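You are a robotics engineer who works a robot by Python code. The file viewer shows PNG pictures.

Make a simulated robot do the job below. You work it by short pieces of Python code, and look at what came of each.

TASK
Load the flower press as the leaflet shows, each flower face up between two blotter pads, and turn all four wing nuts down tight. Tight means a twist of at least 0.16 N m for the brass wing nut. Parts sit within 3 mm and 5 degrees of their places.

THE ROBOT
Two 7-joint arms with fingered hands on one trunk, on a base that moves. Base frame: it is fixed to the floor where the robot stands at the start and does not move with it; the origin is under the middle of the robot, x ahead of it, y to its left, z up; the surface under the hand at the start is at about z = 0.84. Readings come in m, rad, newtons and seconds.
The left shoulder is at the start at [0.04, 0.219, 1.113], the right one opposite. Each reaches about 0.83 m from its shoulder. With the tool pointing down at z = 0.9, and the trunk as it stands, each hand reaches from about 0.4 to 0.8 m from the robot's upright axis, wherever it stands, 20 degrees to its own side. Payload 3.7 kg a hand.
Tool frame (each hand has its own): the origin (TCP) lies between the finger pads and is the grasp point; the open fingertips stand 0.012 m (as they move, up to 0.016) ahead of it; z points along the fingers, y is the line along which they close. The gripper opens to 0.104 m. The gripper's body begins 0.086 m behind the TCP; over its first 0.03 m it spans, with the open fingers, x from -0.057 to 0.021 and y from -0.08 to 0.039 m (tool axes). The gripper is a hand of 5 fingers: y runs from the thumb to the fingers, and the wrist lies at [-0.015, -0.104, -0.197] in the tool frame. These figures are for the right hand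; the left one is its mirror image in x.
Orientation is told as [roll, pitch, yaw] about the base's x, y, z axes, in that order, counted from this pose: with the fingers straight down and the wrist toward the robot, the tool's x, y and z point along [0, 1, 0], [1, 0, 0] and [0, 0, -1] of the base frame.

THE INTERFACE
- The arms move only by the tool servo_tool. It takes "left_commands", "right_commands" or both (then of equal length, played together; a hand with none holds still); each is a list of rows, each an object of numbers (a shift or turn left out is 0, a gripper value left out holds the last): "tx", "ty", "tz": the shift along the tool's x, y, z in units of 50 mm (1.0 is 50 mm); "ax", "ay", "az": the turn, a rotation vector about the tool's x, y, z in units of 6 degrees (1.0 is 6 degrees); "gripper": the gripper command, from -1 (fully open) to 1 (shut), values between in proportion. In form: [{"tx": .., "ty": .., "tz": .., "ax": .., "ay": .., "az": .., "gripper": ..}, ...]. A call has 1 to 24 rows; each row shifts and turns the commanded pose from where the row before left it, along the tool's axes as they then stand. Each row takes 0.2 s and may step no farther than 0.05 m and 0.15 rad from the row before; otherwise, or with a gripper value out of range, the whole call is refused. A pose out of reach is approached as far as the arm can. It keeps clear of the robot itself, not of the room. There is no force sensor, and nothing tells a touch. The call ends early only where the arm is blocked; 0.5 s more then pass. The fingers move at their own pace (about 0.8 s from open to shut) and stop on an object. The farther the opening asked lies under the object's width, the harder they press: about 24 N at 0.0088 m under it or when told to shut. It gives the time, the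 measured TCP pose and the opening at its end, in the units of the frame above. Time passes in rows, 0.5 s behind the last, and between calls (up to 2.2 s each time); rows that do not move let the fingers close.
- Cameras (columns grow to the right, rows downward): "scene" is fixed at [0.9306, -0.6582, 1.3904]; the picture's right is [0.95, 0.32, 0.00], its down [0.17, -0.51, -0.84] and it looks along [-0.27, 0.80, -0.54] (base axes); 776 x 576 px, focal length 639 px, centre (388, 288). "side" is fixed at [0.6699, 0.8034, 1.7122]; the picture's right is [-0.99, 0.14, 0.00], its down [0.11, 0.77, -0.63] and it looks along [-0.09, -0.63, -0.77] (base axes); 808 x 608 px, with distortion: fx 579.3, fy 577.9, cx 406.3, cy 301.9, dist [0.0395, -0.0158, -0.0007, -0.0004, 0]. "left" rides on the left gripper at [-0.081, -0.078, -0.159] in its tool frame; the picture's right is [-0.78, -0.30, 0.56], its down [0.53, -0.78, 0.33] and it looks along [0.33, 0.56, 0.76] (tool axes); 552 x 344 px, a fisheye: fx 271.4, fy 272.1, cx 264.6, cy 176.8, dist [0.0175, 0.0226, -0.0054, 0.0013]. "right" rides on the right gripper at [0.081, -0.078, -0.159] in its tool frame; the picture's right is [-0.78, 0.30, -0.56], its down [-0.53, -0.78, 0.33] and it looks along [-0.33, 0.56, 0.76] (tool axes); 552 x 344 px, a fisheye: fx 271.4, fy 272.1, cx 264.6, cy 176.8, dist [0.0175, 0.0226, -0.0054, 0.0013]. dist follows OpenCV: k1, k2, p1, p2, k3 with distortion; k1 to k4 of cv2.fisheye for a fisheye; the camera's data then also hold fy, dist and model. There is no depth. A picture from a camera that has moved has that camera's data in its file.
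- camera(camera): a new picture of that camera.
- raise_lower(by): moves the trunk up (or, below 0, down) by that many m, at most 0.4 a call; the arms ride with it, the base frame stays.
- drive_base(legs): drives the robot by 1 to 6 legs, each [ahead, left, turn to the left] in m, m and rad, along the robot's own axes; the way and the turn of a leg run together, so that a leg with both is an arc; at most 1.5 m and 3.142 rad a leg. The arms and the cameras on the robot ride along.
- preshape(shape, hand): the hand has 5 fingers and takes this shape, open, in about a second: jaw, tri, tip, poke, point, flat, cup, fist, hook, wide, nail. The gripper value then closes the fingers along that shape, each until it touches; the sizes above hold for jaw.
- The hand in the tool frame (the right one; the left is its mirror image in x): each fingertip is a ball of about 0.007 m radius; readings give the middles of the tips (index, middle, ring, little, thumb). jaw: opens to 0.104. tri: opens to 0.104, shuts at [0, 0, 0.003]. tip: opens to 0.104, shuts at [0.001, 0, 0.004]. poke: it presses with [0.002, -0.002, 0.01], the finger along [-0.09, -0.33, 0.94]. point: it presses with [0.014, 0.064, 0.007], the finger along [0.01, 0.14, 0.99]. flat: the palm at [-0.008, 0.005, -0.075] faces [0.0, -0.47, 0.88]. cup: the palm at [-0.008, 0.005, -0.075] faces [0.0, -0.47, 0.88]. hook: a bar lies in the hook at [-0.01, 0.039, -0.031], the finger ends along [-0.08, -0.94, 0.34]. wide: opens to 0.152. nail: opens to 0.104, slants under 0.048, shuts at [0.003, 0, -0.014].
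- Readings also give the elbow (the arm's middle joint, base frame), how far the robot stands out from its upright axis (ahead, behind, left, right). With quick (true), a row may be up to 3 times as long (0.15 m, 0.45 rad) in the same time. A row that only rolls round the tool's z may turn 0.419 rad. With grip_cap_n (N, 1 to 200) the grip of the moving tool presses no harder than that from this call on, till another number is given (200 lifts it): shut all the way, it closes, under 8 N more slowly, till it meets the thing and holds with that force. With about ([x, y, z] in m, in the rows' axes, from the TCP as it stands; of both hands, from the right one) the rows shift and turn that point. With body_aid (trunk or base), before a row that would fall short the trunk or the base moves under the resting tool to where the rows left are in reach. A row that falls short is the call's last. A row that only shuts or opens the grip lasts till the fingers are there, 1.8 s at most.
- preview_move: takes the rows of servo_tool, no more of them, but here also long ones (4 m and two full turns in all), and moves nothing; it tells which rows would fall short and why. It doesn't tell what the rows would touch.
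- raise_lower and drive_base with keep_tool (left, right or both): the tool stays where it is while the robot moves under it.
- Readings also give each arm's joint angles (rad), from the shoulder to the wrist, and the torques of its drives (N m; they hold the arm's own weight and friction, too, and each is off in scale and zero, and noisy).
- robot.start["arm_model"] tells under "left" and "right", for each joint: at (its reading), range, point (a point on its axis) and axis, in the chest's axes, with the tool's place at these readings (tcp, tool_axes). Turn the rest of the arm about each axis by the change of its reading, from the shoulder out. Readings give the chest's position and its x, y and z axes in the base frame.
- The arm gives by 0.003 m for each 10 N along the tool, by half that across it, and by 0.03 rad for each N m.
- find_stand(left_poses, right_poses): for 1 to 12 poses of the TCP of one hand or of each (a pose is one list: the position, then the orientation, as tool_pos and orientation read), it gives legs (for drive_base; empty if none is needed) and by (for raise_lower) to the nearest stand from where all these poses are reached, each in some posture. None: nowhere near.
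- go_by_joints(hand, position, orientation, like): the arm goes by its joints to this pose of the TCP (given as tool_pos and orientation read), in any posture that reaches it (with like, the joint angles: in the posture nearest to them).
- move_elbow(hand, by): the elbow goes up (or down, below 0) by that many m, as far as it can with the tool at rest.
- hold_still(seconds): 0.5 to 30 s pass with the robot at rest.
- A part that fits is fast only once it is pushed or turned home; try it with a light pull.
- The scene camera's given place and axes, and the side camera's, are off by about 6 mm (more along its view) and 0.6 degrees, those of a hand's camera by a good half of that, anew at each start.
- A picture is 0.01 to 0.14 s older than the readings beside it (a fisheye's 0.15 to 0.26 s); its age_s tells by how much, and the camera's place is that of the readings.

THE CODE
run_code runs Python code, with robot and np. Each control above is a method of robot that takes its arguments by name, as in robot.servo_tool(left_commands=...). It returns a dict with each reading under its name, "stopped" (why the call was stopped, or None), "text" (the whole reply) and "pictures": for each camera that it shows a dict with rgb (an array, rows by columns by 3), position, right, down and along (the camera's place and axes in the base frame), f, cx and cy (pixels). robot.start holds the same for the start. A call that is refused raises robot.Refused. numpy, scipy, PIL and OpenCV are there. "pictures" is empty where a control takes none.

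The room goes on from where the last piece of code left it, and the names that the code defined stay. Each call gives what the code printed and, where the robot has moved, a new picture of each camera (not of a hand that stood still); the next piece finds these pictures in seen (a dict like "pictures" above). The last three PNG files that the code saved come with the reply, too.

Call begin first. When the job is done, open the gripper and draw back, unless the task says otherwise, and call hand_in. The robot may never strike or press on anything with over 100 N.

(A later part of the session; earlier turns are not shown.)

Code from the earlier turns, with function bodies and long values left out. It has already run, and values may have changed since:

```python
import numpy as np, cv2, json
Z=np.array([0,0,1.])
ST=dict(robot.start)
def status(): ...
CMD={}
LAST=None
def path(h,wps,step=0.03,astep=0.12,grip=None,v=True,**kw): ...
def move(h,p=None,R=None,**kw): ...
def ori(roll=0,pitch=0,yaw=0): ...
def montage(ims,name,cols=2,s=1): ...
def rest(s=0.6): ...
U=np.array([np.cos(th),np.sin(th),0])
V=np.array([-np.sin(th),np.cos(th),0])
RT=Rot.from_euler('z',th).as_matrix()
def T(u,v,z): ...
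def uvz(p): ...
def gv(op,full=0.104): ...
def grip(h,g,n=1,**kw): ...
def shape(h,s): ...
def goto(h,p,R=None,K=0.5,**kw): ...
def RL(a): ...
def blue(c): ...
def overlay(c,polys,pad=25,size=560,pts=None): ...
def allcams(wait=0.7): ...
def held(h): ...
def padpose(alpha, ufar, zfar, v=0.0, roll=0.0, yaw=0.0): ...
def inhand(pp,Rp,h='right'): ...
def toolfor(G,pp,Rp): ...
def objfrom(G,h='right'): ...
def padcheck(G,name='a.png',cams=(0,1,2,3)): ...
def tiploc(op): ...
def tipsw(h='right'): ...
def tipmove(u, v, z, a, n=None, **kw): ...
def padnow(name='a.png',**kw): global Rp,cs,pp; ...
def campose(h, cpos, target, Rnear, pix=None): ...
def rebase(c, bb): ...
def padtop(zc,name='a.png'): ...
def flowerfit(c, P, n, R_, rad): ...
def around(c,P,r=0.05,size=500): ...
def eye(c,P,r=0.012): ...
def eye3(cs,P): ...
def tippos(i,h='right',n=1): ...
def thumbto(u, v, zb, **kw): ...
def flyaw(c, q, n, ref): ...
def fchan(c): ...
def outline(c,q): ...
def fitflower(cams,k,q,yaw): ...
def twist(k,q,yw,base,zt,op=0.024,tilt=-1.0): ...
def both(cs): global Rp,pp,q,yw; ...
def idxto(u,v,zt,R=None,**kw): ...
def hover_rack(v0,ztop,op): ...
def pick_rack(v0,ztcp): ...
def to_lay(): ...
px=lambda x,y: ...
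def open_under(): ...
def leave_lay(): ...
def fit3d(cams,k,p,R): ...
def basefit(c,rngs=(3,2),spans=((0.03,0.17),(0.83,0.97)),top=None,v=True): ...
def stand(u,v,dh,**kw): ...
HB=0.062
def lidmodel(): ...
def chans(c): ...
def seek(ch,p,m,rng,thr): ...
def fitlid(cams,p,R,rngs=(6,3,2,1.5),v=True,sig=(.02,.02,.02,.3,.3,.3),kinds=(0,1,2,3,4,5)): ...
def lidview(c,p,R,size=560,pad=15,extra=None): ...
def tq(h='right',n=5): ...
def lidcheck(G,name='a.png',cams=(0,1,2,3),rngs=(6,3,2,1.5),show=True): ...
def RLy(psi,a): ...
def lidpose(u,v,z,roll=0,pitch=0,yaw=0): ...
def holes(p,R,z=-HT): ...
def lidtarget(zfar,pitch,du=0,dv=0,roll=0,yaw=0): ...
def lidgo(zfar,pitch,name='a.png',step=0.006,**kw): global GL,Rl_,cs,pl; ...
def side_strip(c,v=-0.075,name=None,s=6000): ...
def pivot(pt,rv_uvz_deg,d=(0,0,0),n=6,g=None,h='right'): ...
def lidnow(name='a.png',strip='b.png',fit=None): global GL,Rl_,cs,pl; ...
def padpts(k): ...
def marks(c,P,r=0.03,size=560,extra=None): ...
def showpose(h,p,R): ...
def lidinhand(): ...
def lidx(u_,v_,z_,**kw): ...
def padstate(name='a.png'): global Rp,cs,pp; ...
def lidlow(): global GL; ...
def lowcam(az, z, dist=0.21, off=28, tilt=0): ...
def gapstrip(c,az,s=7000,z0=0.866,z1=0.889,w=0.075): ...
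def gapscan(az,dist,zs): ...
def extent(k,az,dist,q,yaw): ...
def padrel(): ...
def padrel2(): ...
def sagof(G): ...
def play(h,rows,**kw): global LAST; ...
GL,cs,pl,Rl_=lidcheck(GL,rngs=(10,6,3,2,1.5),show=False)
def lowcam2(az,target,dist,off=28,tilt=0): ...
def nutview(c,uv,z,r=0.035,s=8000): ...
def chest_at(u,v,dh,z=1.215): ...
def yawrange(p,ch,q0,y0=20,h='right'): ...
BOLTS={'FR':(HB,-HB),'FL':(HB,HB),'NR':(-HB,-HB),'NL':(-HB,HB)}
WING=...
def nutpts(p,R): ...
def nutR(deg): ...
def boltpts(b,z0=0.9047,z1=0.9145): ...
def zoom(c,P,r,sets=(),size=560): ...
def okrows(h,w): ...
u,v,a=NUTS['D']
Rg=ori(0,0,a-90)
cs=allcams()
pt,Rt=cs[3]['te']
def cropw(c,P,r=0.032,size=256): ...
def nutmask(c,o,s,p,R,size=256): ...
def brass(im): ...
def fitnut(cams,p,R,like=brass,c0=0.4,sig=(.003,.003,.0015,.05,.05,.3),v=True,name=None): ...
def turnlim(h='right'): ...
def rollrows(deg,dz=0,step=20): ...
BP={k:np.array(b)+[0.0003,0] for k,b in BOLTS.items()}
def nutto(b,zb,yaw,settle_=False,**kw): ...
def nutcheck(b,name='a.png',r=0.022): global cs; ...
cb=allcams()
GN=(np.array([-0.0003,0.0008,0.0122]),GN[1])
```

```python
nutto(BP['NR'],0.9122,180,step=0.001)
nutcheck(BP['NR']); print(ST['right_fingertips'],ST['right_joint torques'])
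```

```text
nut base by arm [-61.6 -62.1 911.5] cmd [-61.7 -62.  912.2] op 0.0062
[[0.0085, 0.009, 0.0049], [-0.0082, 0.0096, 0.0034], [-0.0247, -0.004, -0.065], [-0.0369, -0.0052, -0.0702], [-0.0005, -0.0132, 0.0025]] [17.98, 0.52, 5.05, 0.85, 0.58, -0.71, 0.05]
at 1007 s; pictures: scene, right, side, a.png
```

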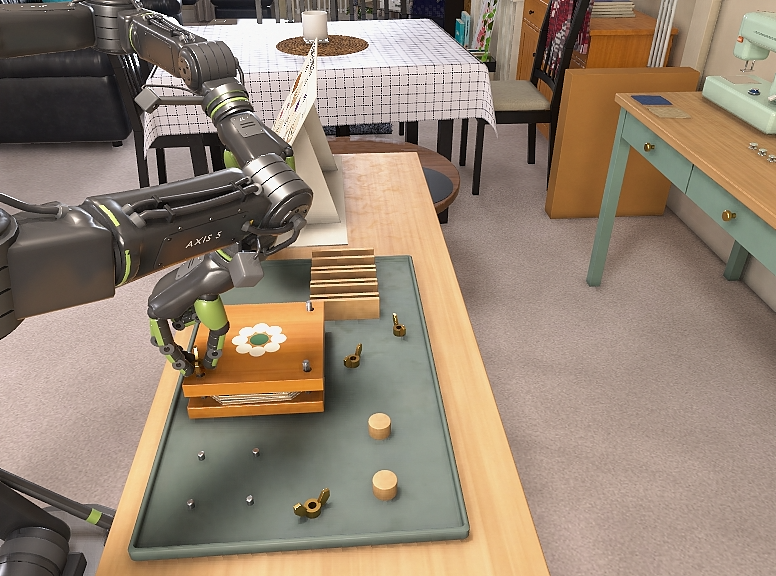

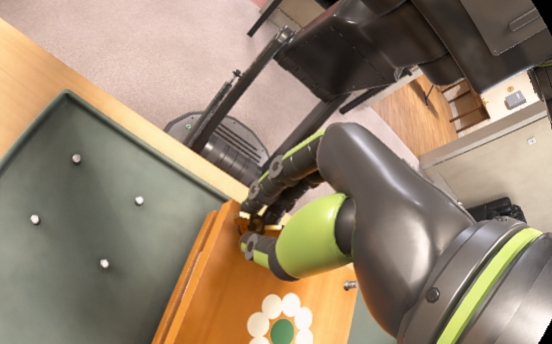

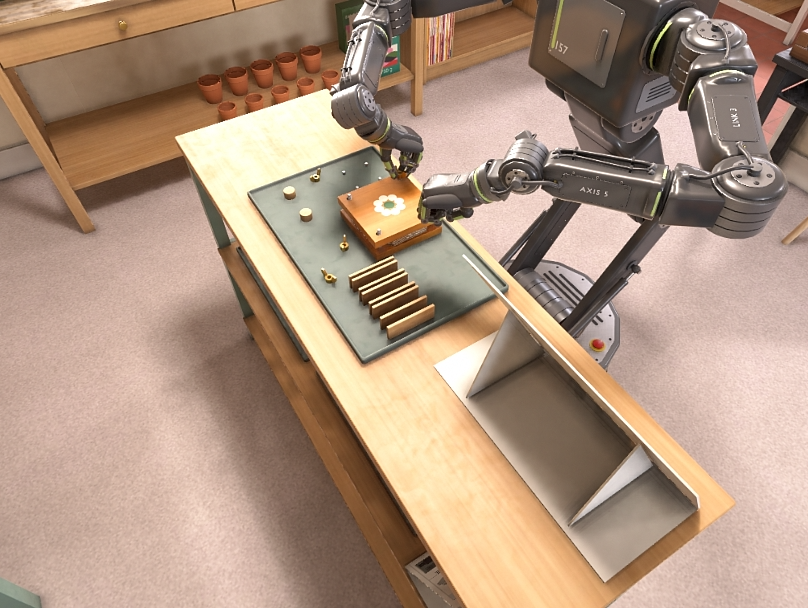

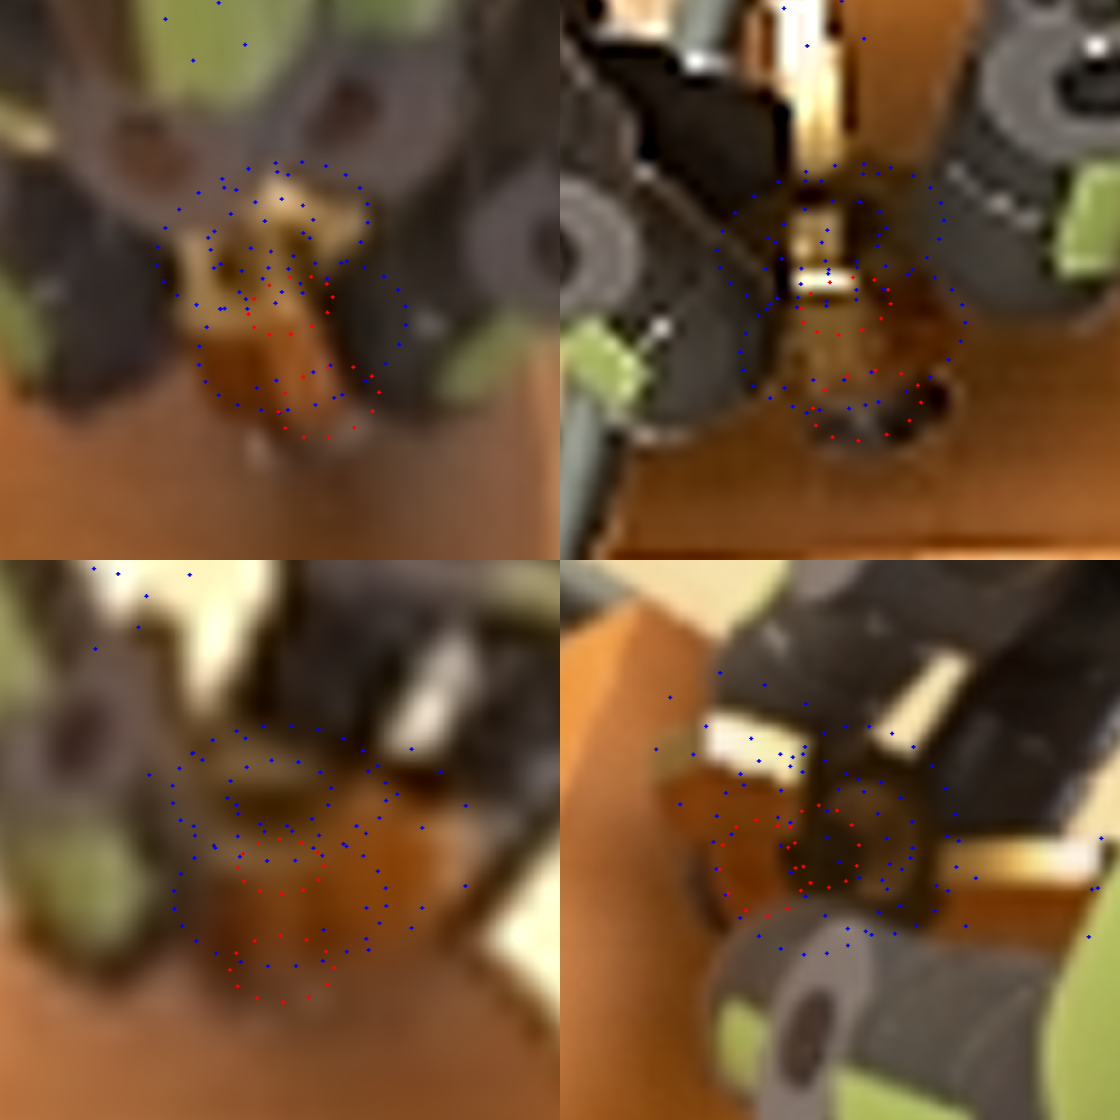

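```python
nutto(BP['NR'],0.9095,180,step=0.001)
nutcheck(BP['NR']); print(ST['right_fingertips'],ST['right_joint torques'])
```

```text
nut base by arm [-61.7 -61.7 909.7] cmd [-61.7 -62.  909.5] op 0.0082
[[0.0093, 0.0099, 0.0034], [-0.009, 0.0098, 0.0036], [-0.0247, -0.004, -0.065], [-0.0363, -0.0064, -0.0703], [-0.0005, -0.0132, 0.0025]] [16.97, 0.75, 3.83, 0.79, 0.17, -0.82, 0.12]
at 1009 s; pictures: scene, side, a.png
```

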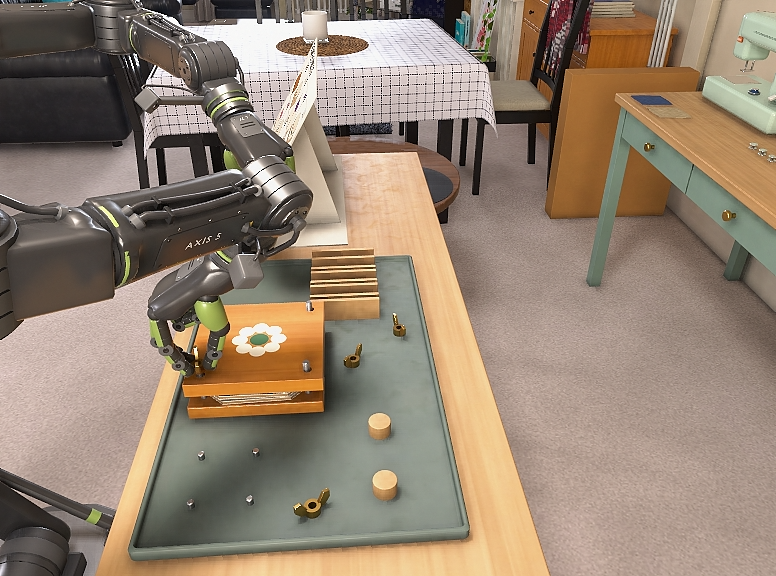

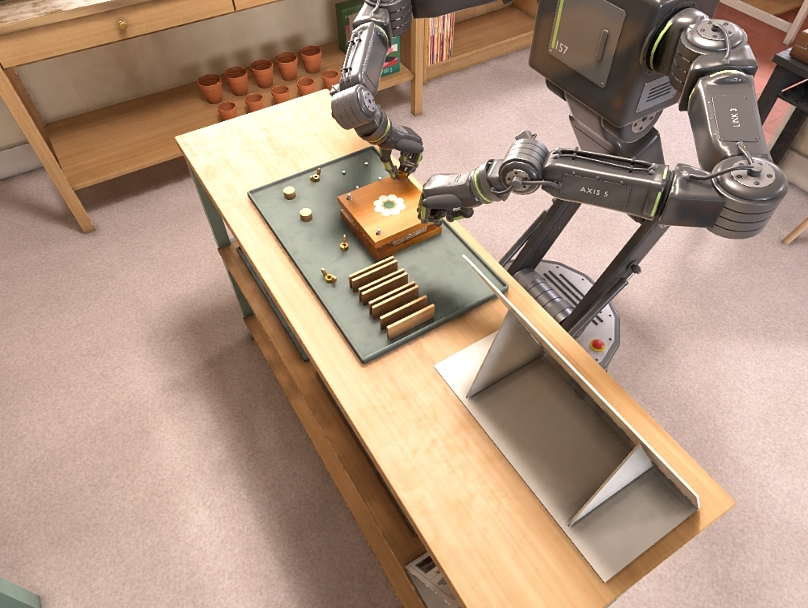

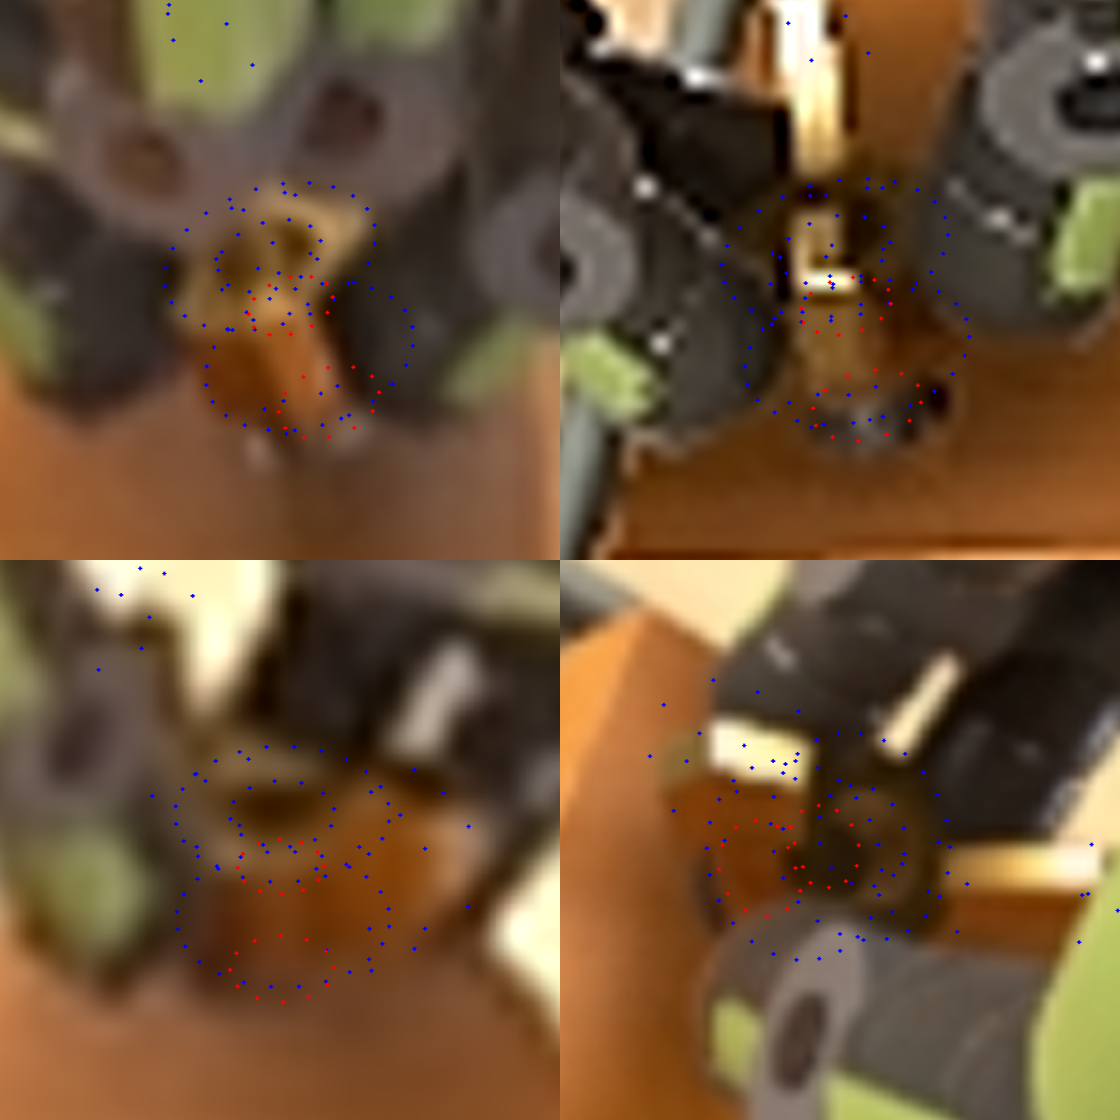

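```python
def nutturn(b,z0,z1,y0,y1,n=None,**kw):
    n=n or int(np.ceil(abs(y1-y0)/8)); w=[]
    for k in range(1,n+1):
        R=ori(0,0,y0+(y1-y0)*k/n); w.append((T(*b,z0+(z1-z0)*k/n)-R@GN[0],R))
    return path('right',w,astep=0.145,v=False,**kw)
move('left',T(0.0,0.21,1.0),ori(0,-10,-50),v=False)
nutturn(BP['NR'],0.9095,0.9095,180,60); nutcheck(BP['NR'],'a.png'); print(ST['right_fingertips'],ST['right_joint torques'])
nutturn(BP['NR'],0.9095,0.909,60,-60); nutcheck(BP['NR'],'b.png'); print(ST['right_fingertips'],ST['right_joint torques'],turnlim())
pl,Rl_=fitlid(cs[:3],pl,Rl_)
```

```text
nut base by arm [-61.4 -61.4 909.4] cmd [-61.7 -62.  909.5] op 0.0072
[[0.0093, 0.0099, 0.0034], [-0.009, 0.0098, 0.0036], [-0.0247, -0.004, -0.065], [-0.0363, -0.0064, -0.0703], [0.0011, -0.0123, 0.0031]] [13.57, 1.12, 5.43, 1.54, 0.11, 0.2, -0.05]
nut base by arm [-60.1 -62.7 909.7] cmd [-61.7 -62.  909. ] op 0.0081
[[0.0093, 0.0099, 0.0034], [-0.009, 0.0098, 0.0036], [-0.0247, -0.004, -0.065], [-0.0363, -0.0064, -0.0703], [-0.0004, -0.013, 0.0027]] [14.02, -0.16, 4.57, 1.95, 0.3, -0.91, -0.12] ["right joints allow a turn about the tool's z of: [0.524, -1.92]"]
lid centre [  1.9  -0.7 895.4] rpy [-0.28  0.15 -0.23] n [0.003 0.005 1.   ] med 0.54 [119, 133, 122]
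at 1018 s; pictures: scene, right, left, side, a.png, b.png
```

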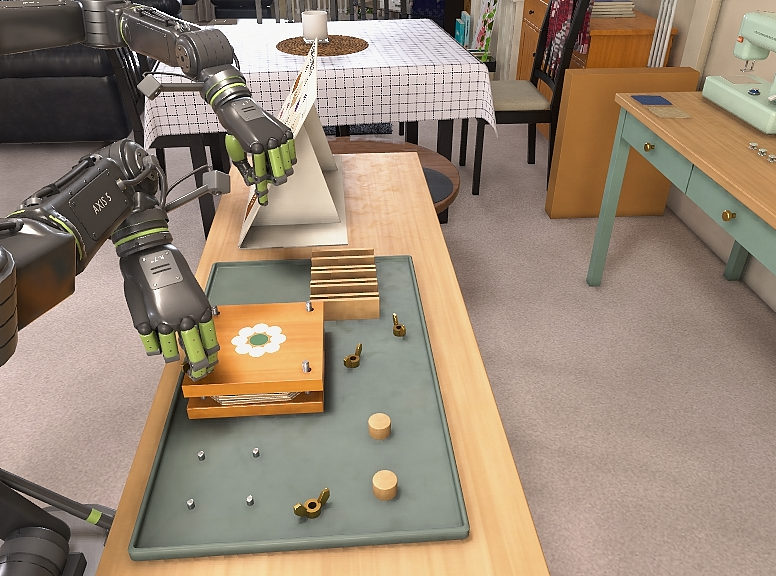

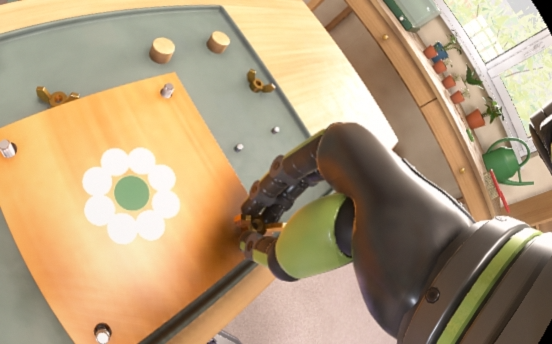

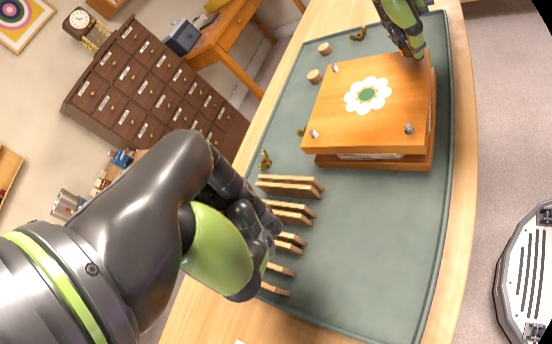

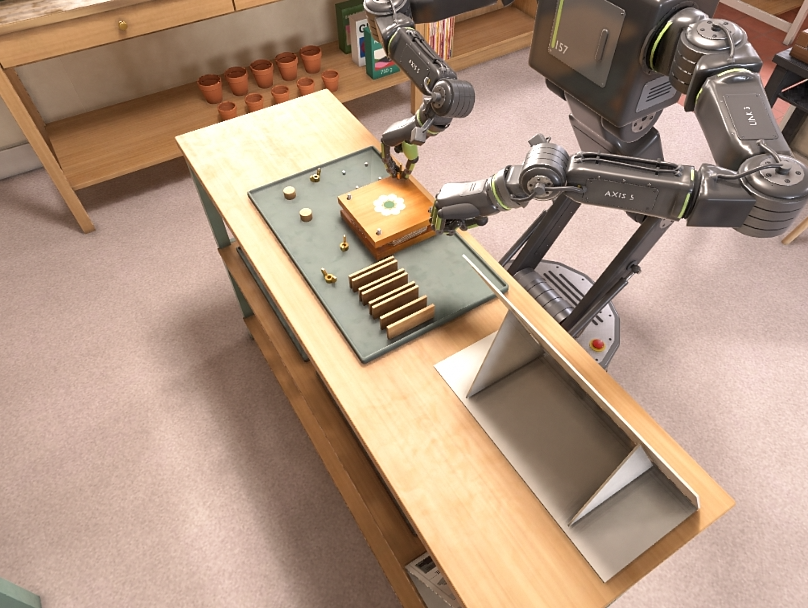

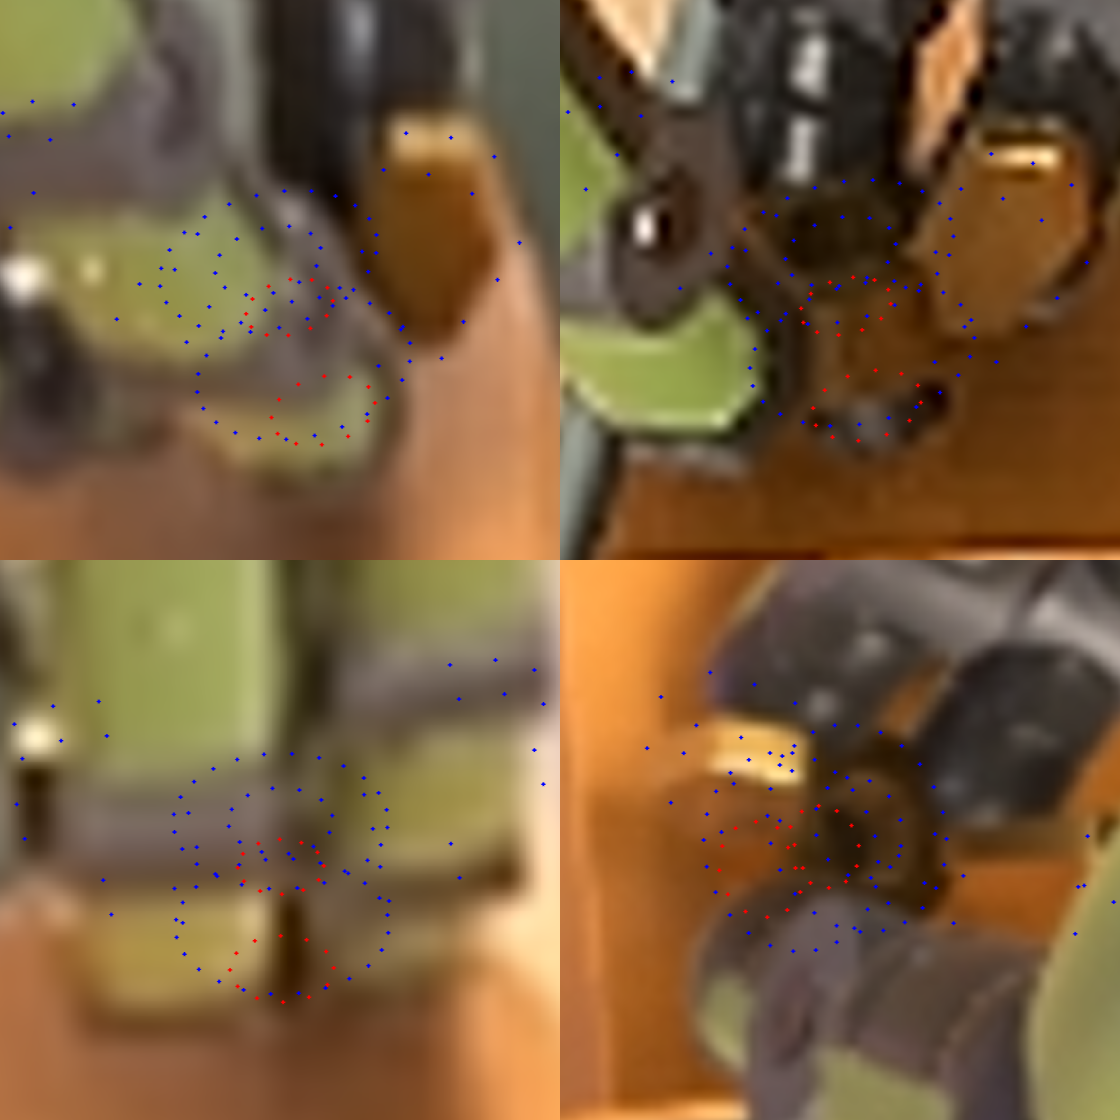

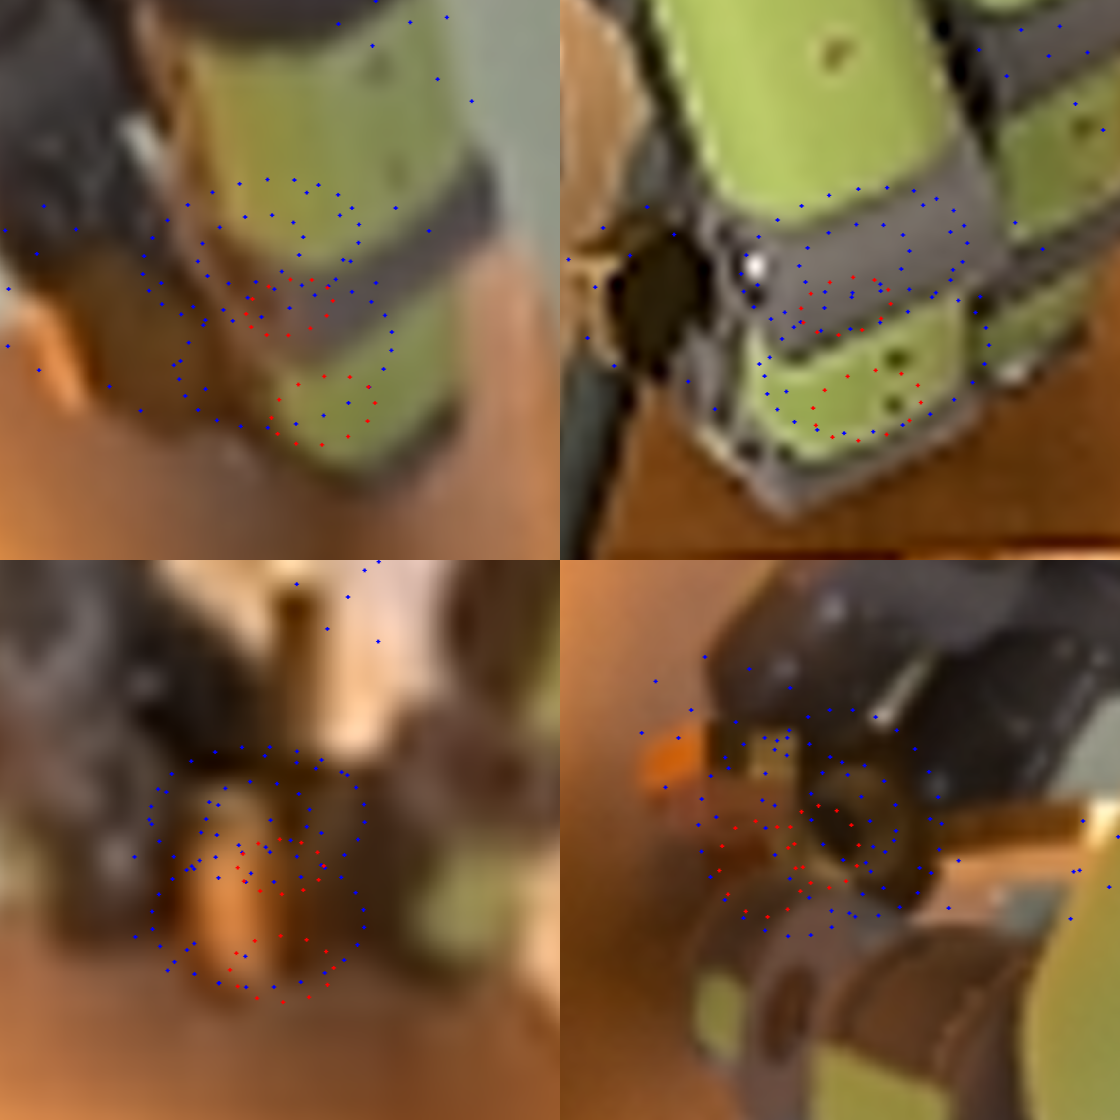

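```python
grip('right',gv(0.03)); p,R=CMD['right']; move('right',p+0.03*Z,R,step=0.01,v=False)
move('right',T(-HB+0.03,-HB-0.04,0.955),ori(0,0,0),v=False)
cs=allcams()
b=BP['NR']; ang=103-6-60+10
montage([zoom(c,T(*b,0.92),0.028,[nutpts(T(*b,0.9108),nutR(ang)),boltpts(b)]) for c in cs],'a.png')
```

```text
opening 0.0303 [ 0.0089  0.0224  0.0042 -0.0096  0.0225  0.0034 -0.0252 -0.0073 -0.0576 -0.0369 -0.0082 -0.0628  0.0007 -0.024   0.0032]
at 1023 s; pictures: scene, right, side, a.png
```

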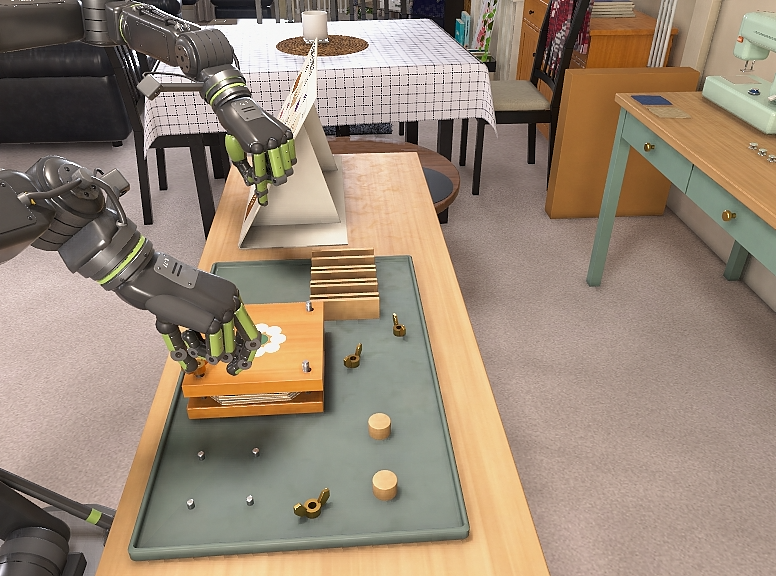

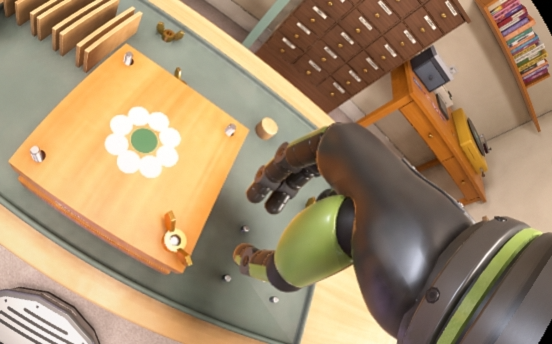

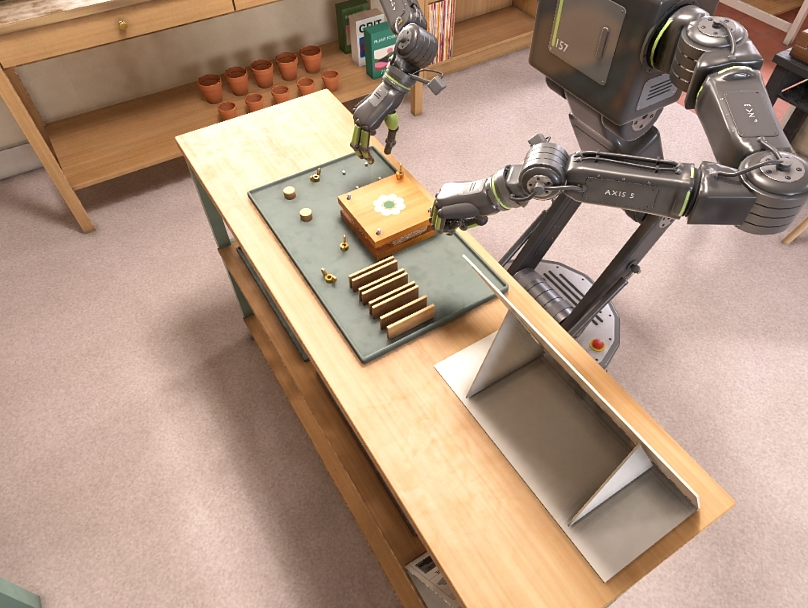

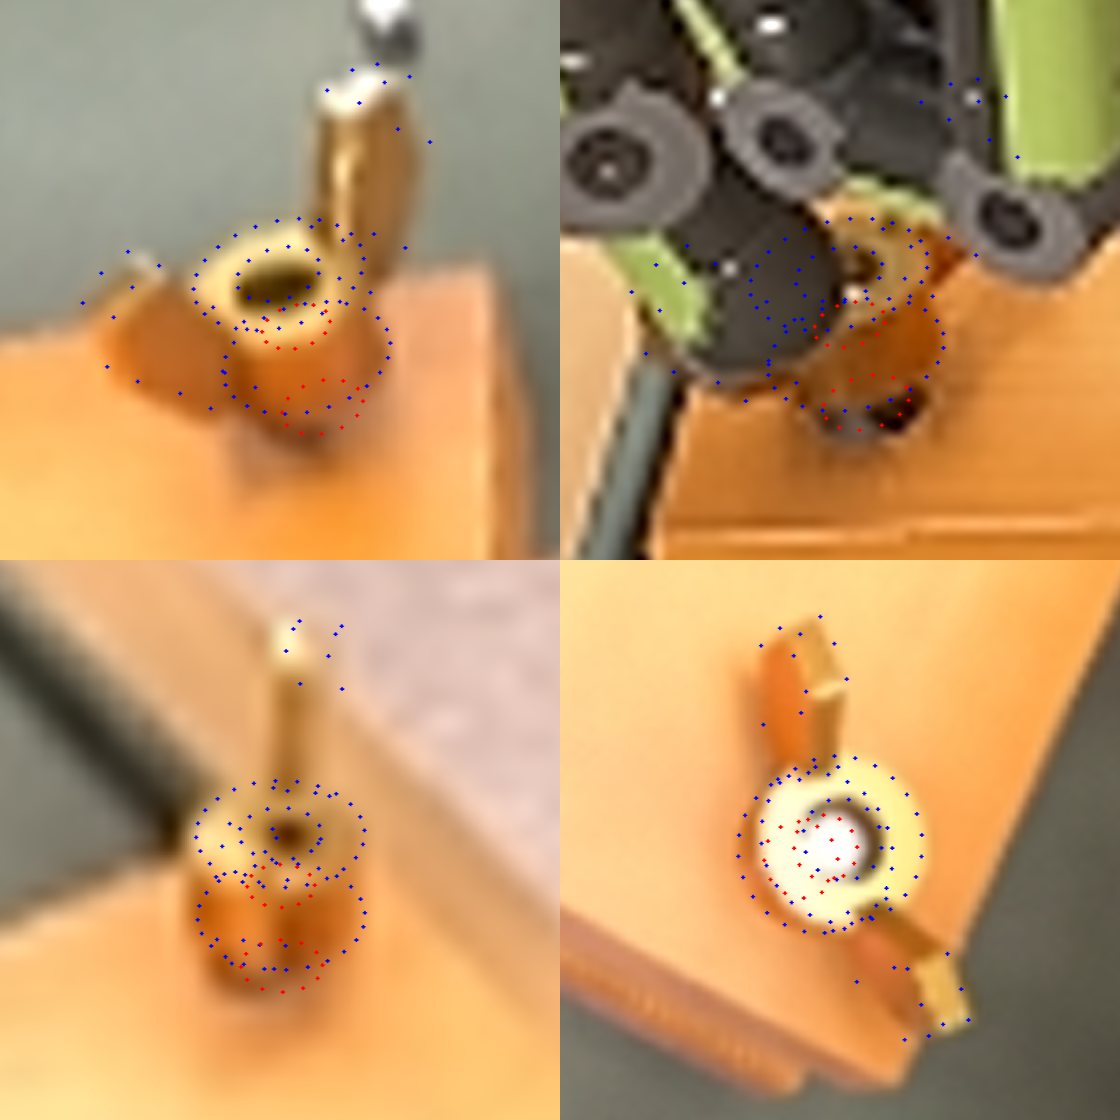

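```python
status()
cs=allcams()
montage([cs[0]['rgb'],cs[3]['rgb']],'a.png',s=1.5)
montage([cs[1]['rgb'],cs[2]['rgb']],'b.png')
montage([zoom(c,T(*BP['NR'],0.917),0.03,[]) for c in cs],'c.png')
print(robot.start['text'][:3000])
```

```text
left [0.4841 0.0795 0.9997] [  0.1 -10.1 -26.7] op 0.0 poke q [ 1.44   1.04  -1.541  1.911  1.478 -0.691  0.   ] elb [0.0952 0.2668 1.1935]
right [ 0.579  -0.2205  0.9555] [ 0.  -0.3 23.7] op 0.0303 tri q [ 1.658  0.831 -1.904  2.14   0.796 -1.204  1.52 ] elb [ 0.5065 -0.5618  1.2287]
base [0.0875, -0.261, 0.408] chest [0.0906, -0.26, 1.2156] t 1023.5 stopped None
t: 0.0
left_tool_pos: [0.5237, 0.1947, 1.088]
left_orientation: [0.0, 0.002, 0.0]
left_opening: 0.1037
left_shape: jaw
left_fingertips: [[-0.0058, 0.0577, 0.0035], [0.0104, 0.0593, 0.0035], [0.0282, 0.0596, 0.0004], [0.0429, 0.0568, -0.0182], [-0.0004, -0.0589, 0.0019]]
left_joint angles: [1.531, 0.702, -0.916, 1.782, 1.096, -1.819, 0.848]
left_joint torques: [13.77, 0.59, 6.4, 0.94, -0.47, 0.59, 0.04]
left_elbow: [0.2931, 0.4118, 1.1167]
right_tool_pos: [0.4583, -0.2144, 1.1306]
right_orientation: [0.001, 0.001, -0.001]
right_opening: 0.1039
right_shape: jaw
right_fingertips: [[0.006, 0.0575, 0.003], [-0.0112, 0.0587, 0.0041], [-0.0281, 0.0598, 0.0002], [-0.0432, 0.0572, -0.0185], [0.0003, -0.059, 0.0021]]
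right_joint angles: [1.6, 0.791, -0.817, 1.941, -1.887, 1.969, -2.218]
right_joint torques: [13.43, -0.21, 4.21, -0.56, -0.45, -0.56, 0.01]
right_elbow: [0.2729, -0.4352, 1.1373]
trunk travel left (down, up): [-0.35, 0.121]
robot x, y, heading: [-0.0029, 0.0005, 0.0]
stands out: [0.6, 0.373, 0.49, 0.513]
chest position: [0.0028, -0.0001, 1.1136]
chest axes: [[1.0, 0.0, -0.0022], [0.0, 1.0, 0.0001], [0.0022, -0.0001, 1.0]]
at 1024 s; pictures: scene, side, a.png, b.png, c.png
```

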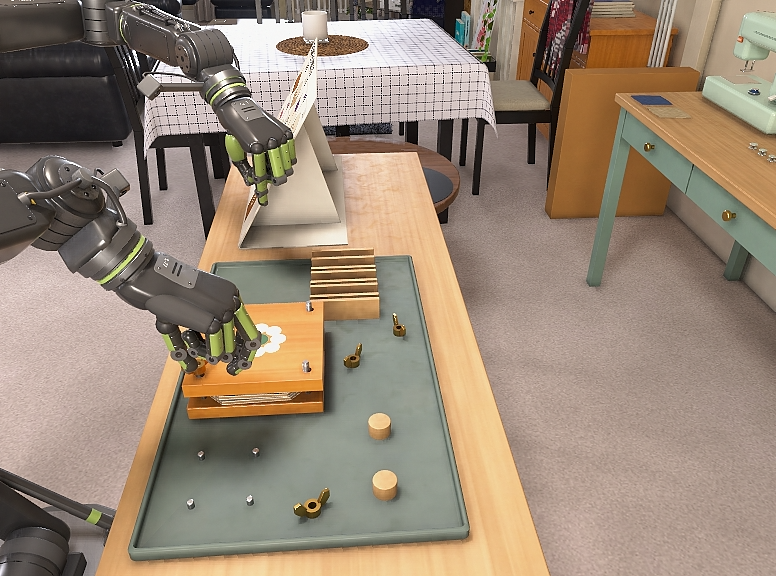

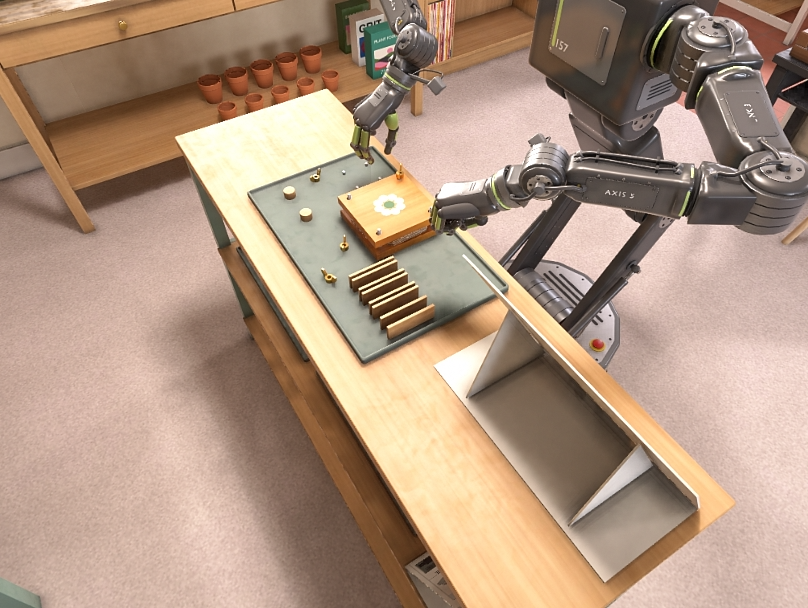

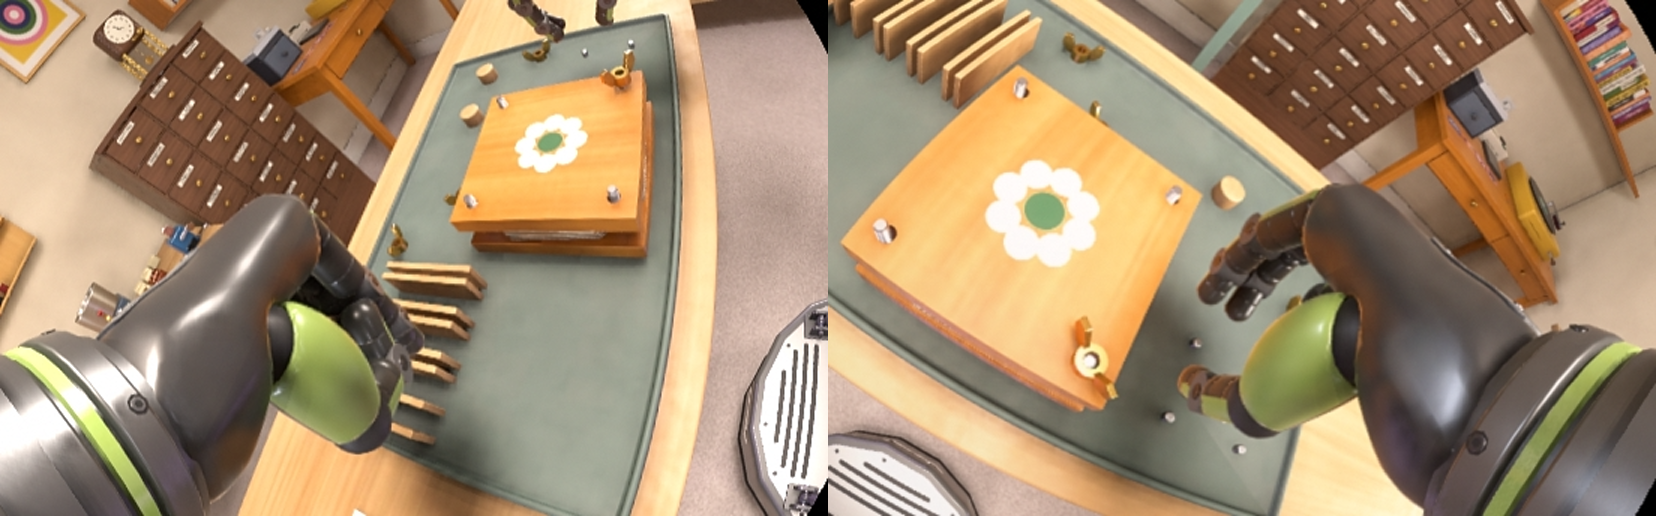

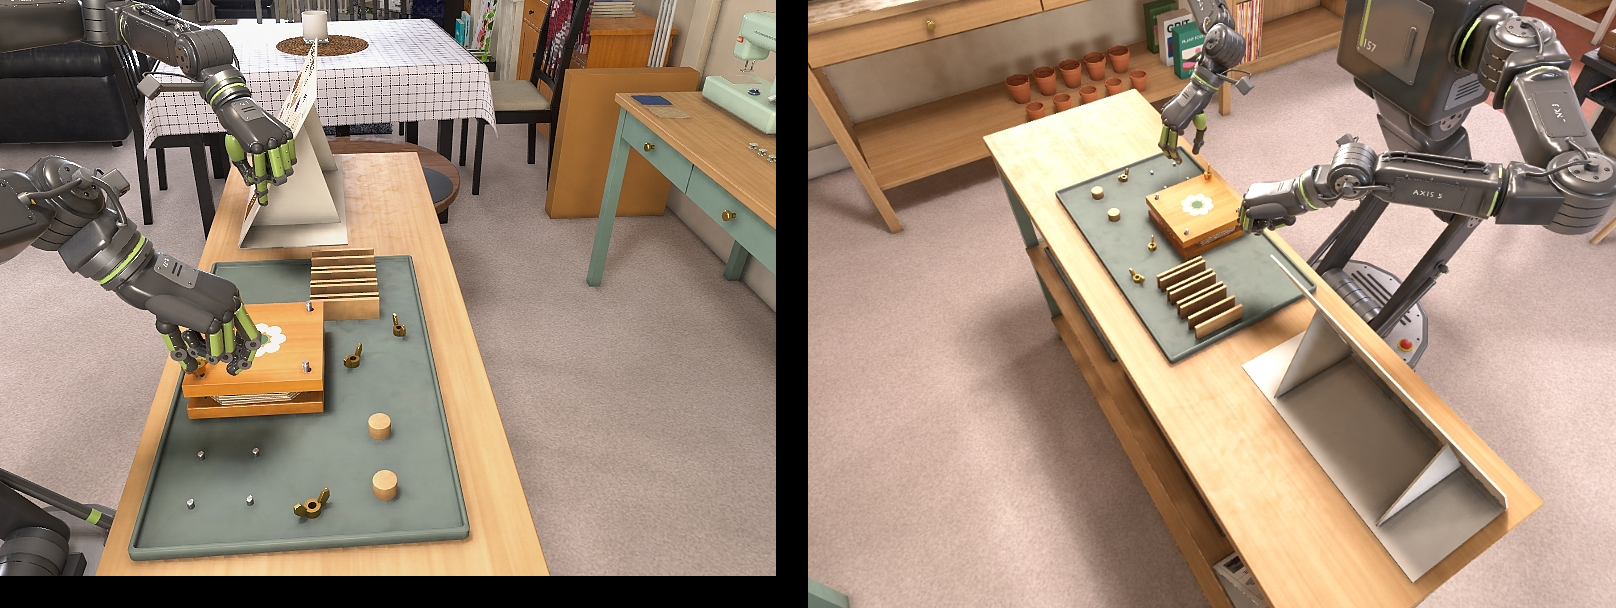

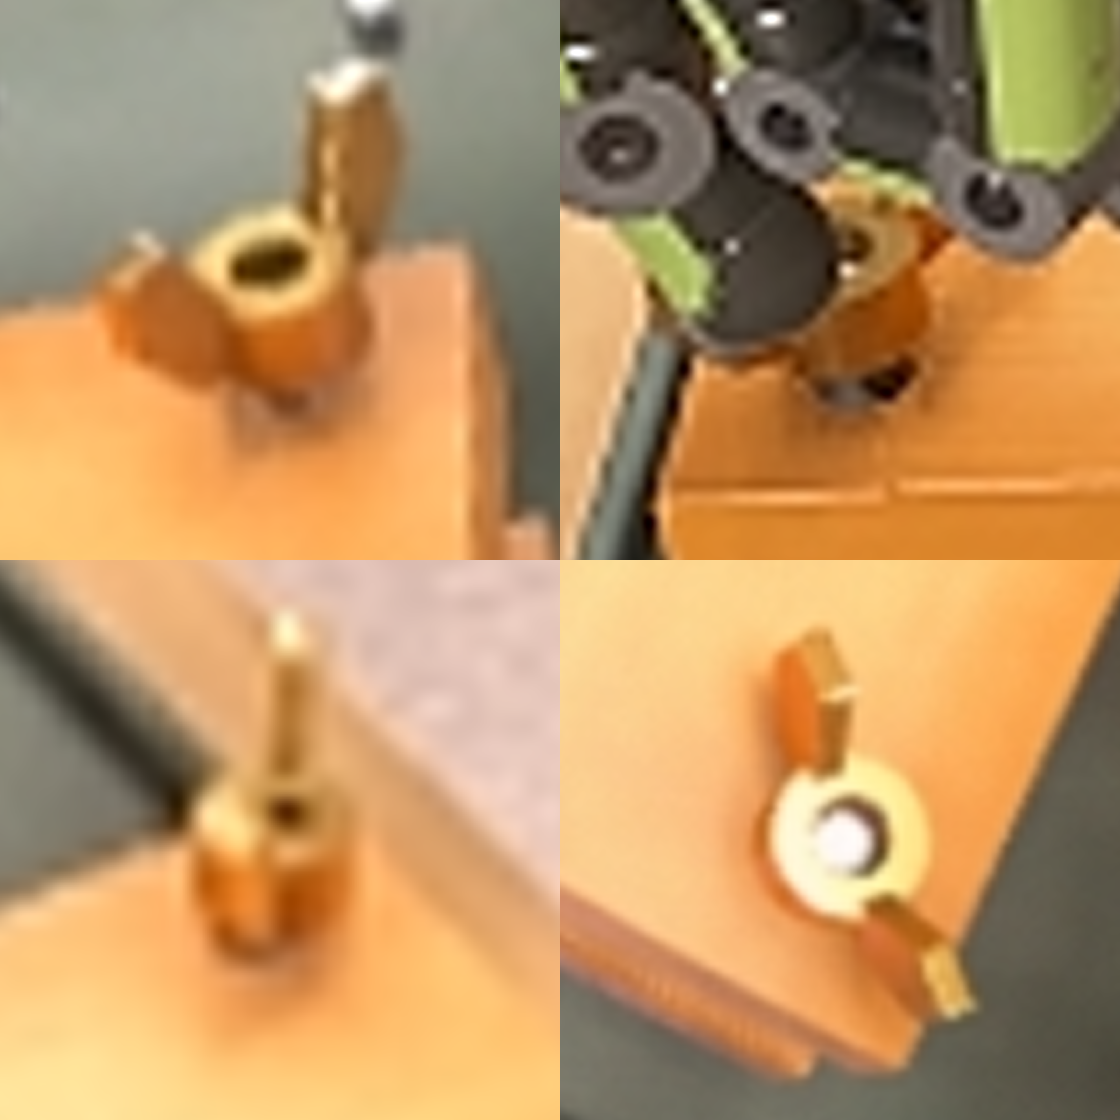

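```python
print(WING)
move('right',T(-0.04,-0.09,0.975),ori(0,0,0))
shape('right','poke'); rest(0.6)
print(np.array(ST['right_fingertips']),np.array(ST['left_fingertips']))
for pt in(-10,0,10):
    R=ori(0,pt,10); print(pt,RT.T@R@np.array([-0.09,-0.33,0.94]), ((np.array(ST['right_fingertips'])-ST['right_fingertips'][0])@R.T@RT*1e3).round(0).tolist())
```

```text
[[0.008  0.003 ]
 [0.0135 0.0045]
 [0.02   0.0125]
 [0.02   0.02  ]
 [0.017  0.0213]
 [0.0135 0.0213]
 [0.0068 0.01  ]]
right at [ 0.5656 -0.2125  0.9751] err mm [-1.5 -1.4  0.1] deg [ 0.11 -0.39  0.16] op 0.0303
poke 0.0 [ 0.0026  0.005   0.0044 -0.0089 -0.0026 -0.045  -0.0257 -0.0076 -0.0523 -0.0385 -0.0097 -0.0547  0.0113  0.0001 -0.0367]
[[ 0.0017  0.0014  0.0028]
 [-0.0089 -0.0045 -0.0473]
 [-0.0254 -0.0067 -0.0546]
 [-0.0368 -0.0081 -0.0612]
 [ 0.0062 -0.0037 -0.0418]] [[-0.0021 -0.0011  0.0025]
 [ 0.0083 -0.0042 -0.0469]
 [ 0.0248 -0.0063 -0.0545]
 [ 0.0374 -0.0076 -0.0608]
 [-0.0064 -0.0031 -0.0413]]
-10 [-0.1437 -0.1167 -0.983 ] [[0.0, 0.0, 0.0], [-12.0, -13.0, 48.0], [-13.0, -30.0, 55.0], [-13.0, -41.0, 61.0], [-13.0, 2.0, 43.0]]
0 [-0.3094 -0.1459 -0.94  ] [[0.0, 0.0, 0.0], [-4.0, -11.0, 50.0], [-3.0, -28.0, 57.0], [-3.0, -40.0, 64.0], [-6.0, 4.0, 45.0]]
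10 [-0.4652 -0.1734 -0.8684] [[0.0, 0.0, 0.0], [5.0, -10.0, 50.0], [7.0, -26.0, 58.0], [8.0, -38.0, 65.0], [2.0, 5.0, 45.0]]
at 1027 s; pictures: scene, right, side
```

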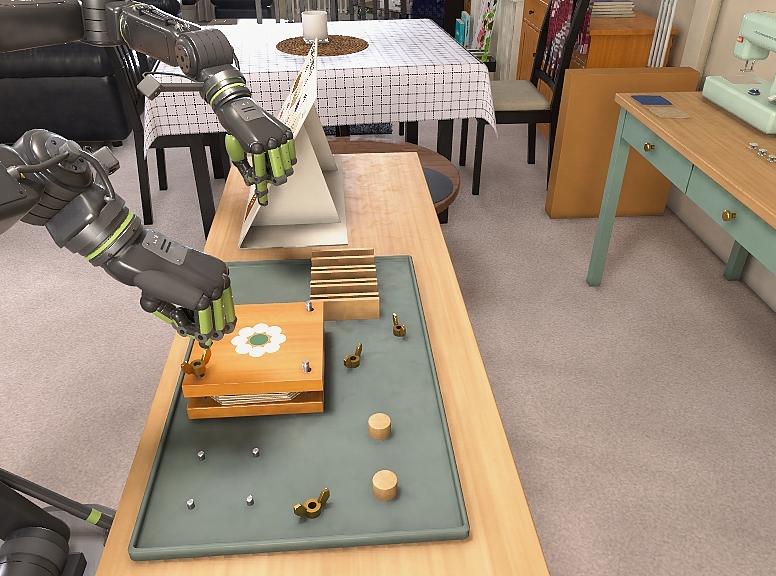

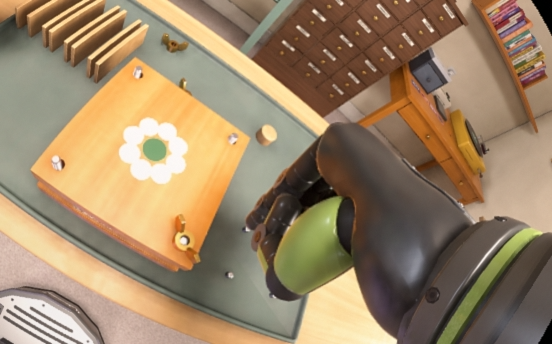

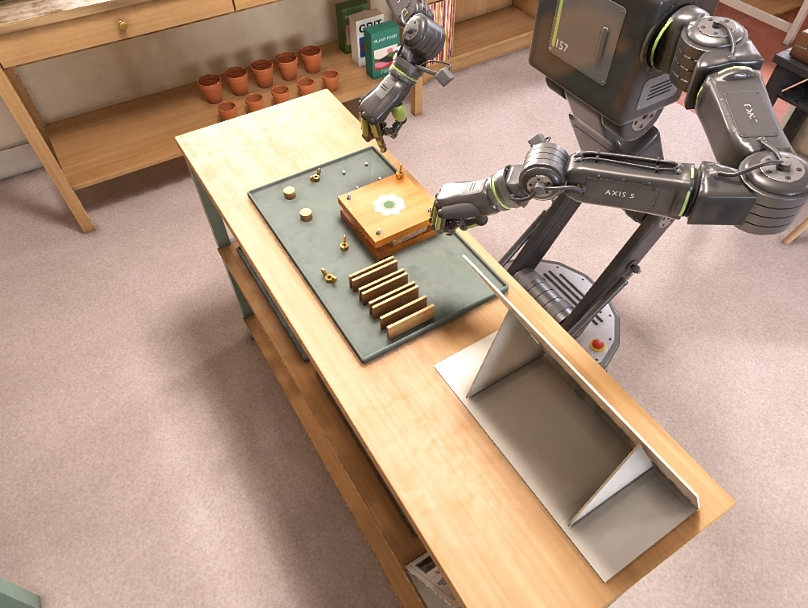

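```python
rest(1.0); RIX=np.array(ST['right_fingertips'][0]); print(RIX)
RP=ori(0,-15,10)
def cpt(b,a,z,rho=0.017): return T(b[0]+rho*np.cos(np.radians(a)),b[1]+rho*np.sin(np.radians(a)),z)
def ballpts(P,r=0.007):
    a=np.radians(np.arange(0,360,30)); return P+r*(np.cos(a)[:,None]*U+np.sin(a)[:,None]*V)
b=BP['NR']
print(okrows('right',[(cpt(b,a,0.9265)-RP@RIX,RP) for a in(137,47,-43,-133)]))
goto('right',cpt(b,137,0.945,0.018)-RP@RIX,RP)
goto('right',cpt(b,137,0.9265,0.018)-RP@RIX,RP)
def spinview(b,zb,ang,name='a.png',r=0.03):
    global cs
    cs=allcams(); pt,Rt=cs[3]['te']; P=pt+Rt@RIX; print('tip',(uvz(P)*1e3).round(1))
    montage([zoom(c,T(*b,0.917),r,[nutpts(T(*b,zb),nutR(ang)),ballpts(P)]) for c in cs],name)
spinview(b,0.9105,47)
```

```text
[ 0.0019 -0.0006  0.0032]
True
right est [-75.  -53.6 948.8] err uvz [-0.2 -1.9  0.5] [-0.04 -0.18  0.21]
right est [-75.4 -51.1 929.7] err uvz [-0.6  0.5 -0.1] [ 0.   -0.15  0.24]
tip [-75.4 -49.2 926.4]
at 1034 s; pictures: scene, right, side, a.png
```

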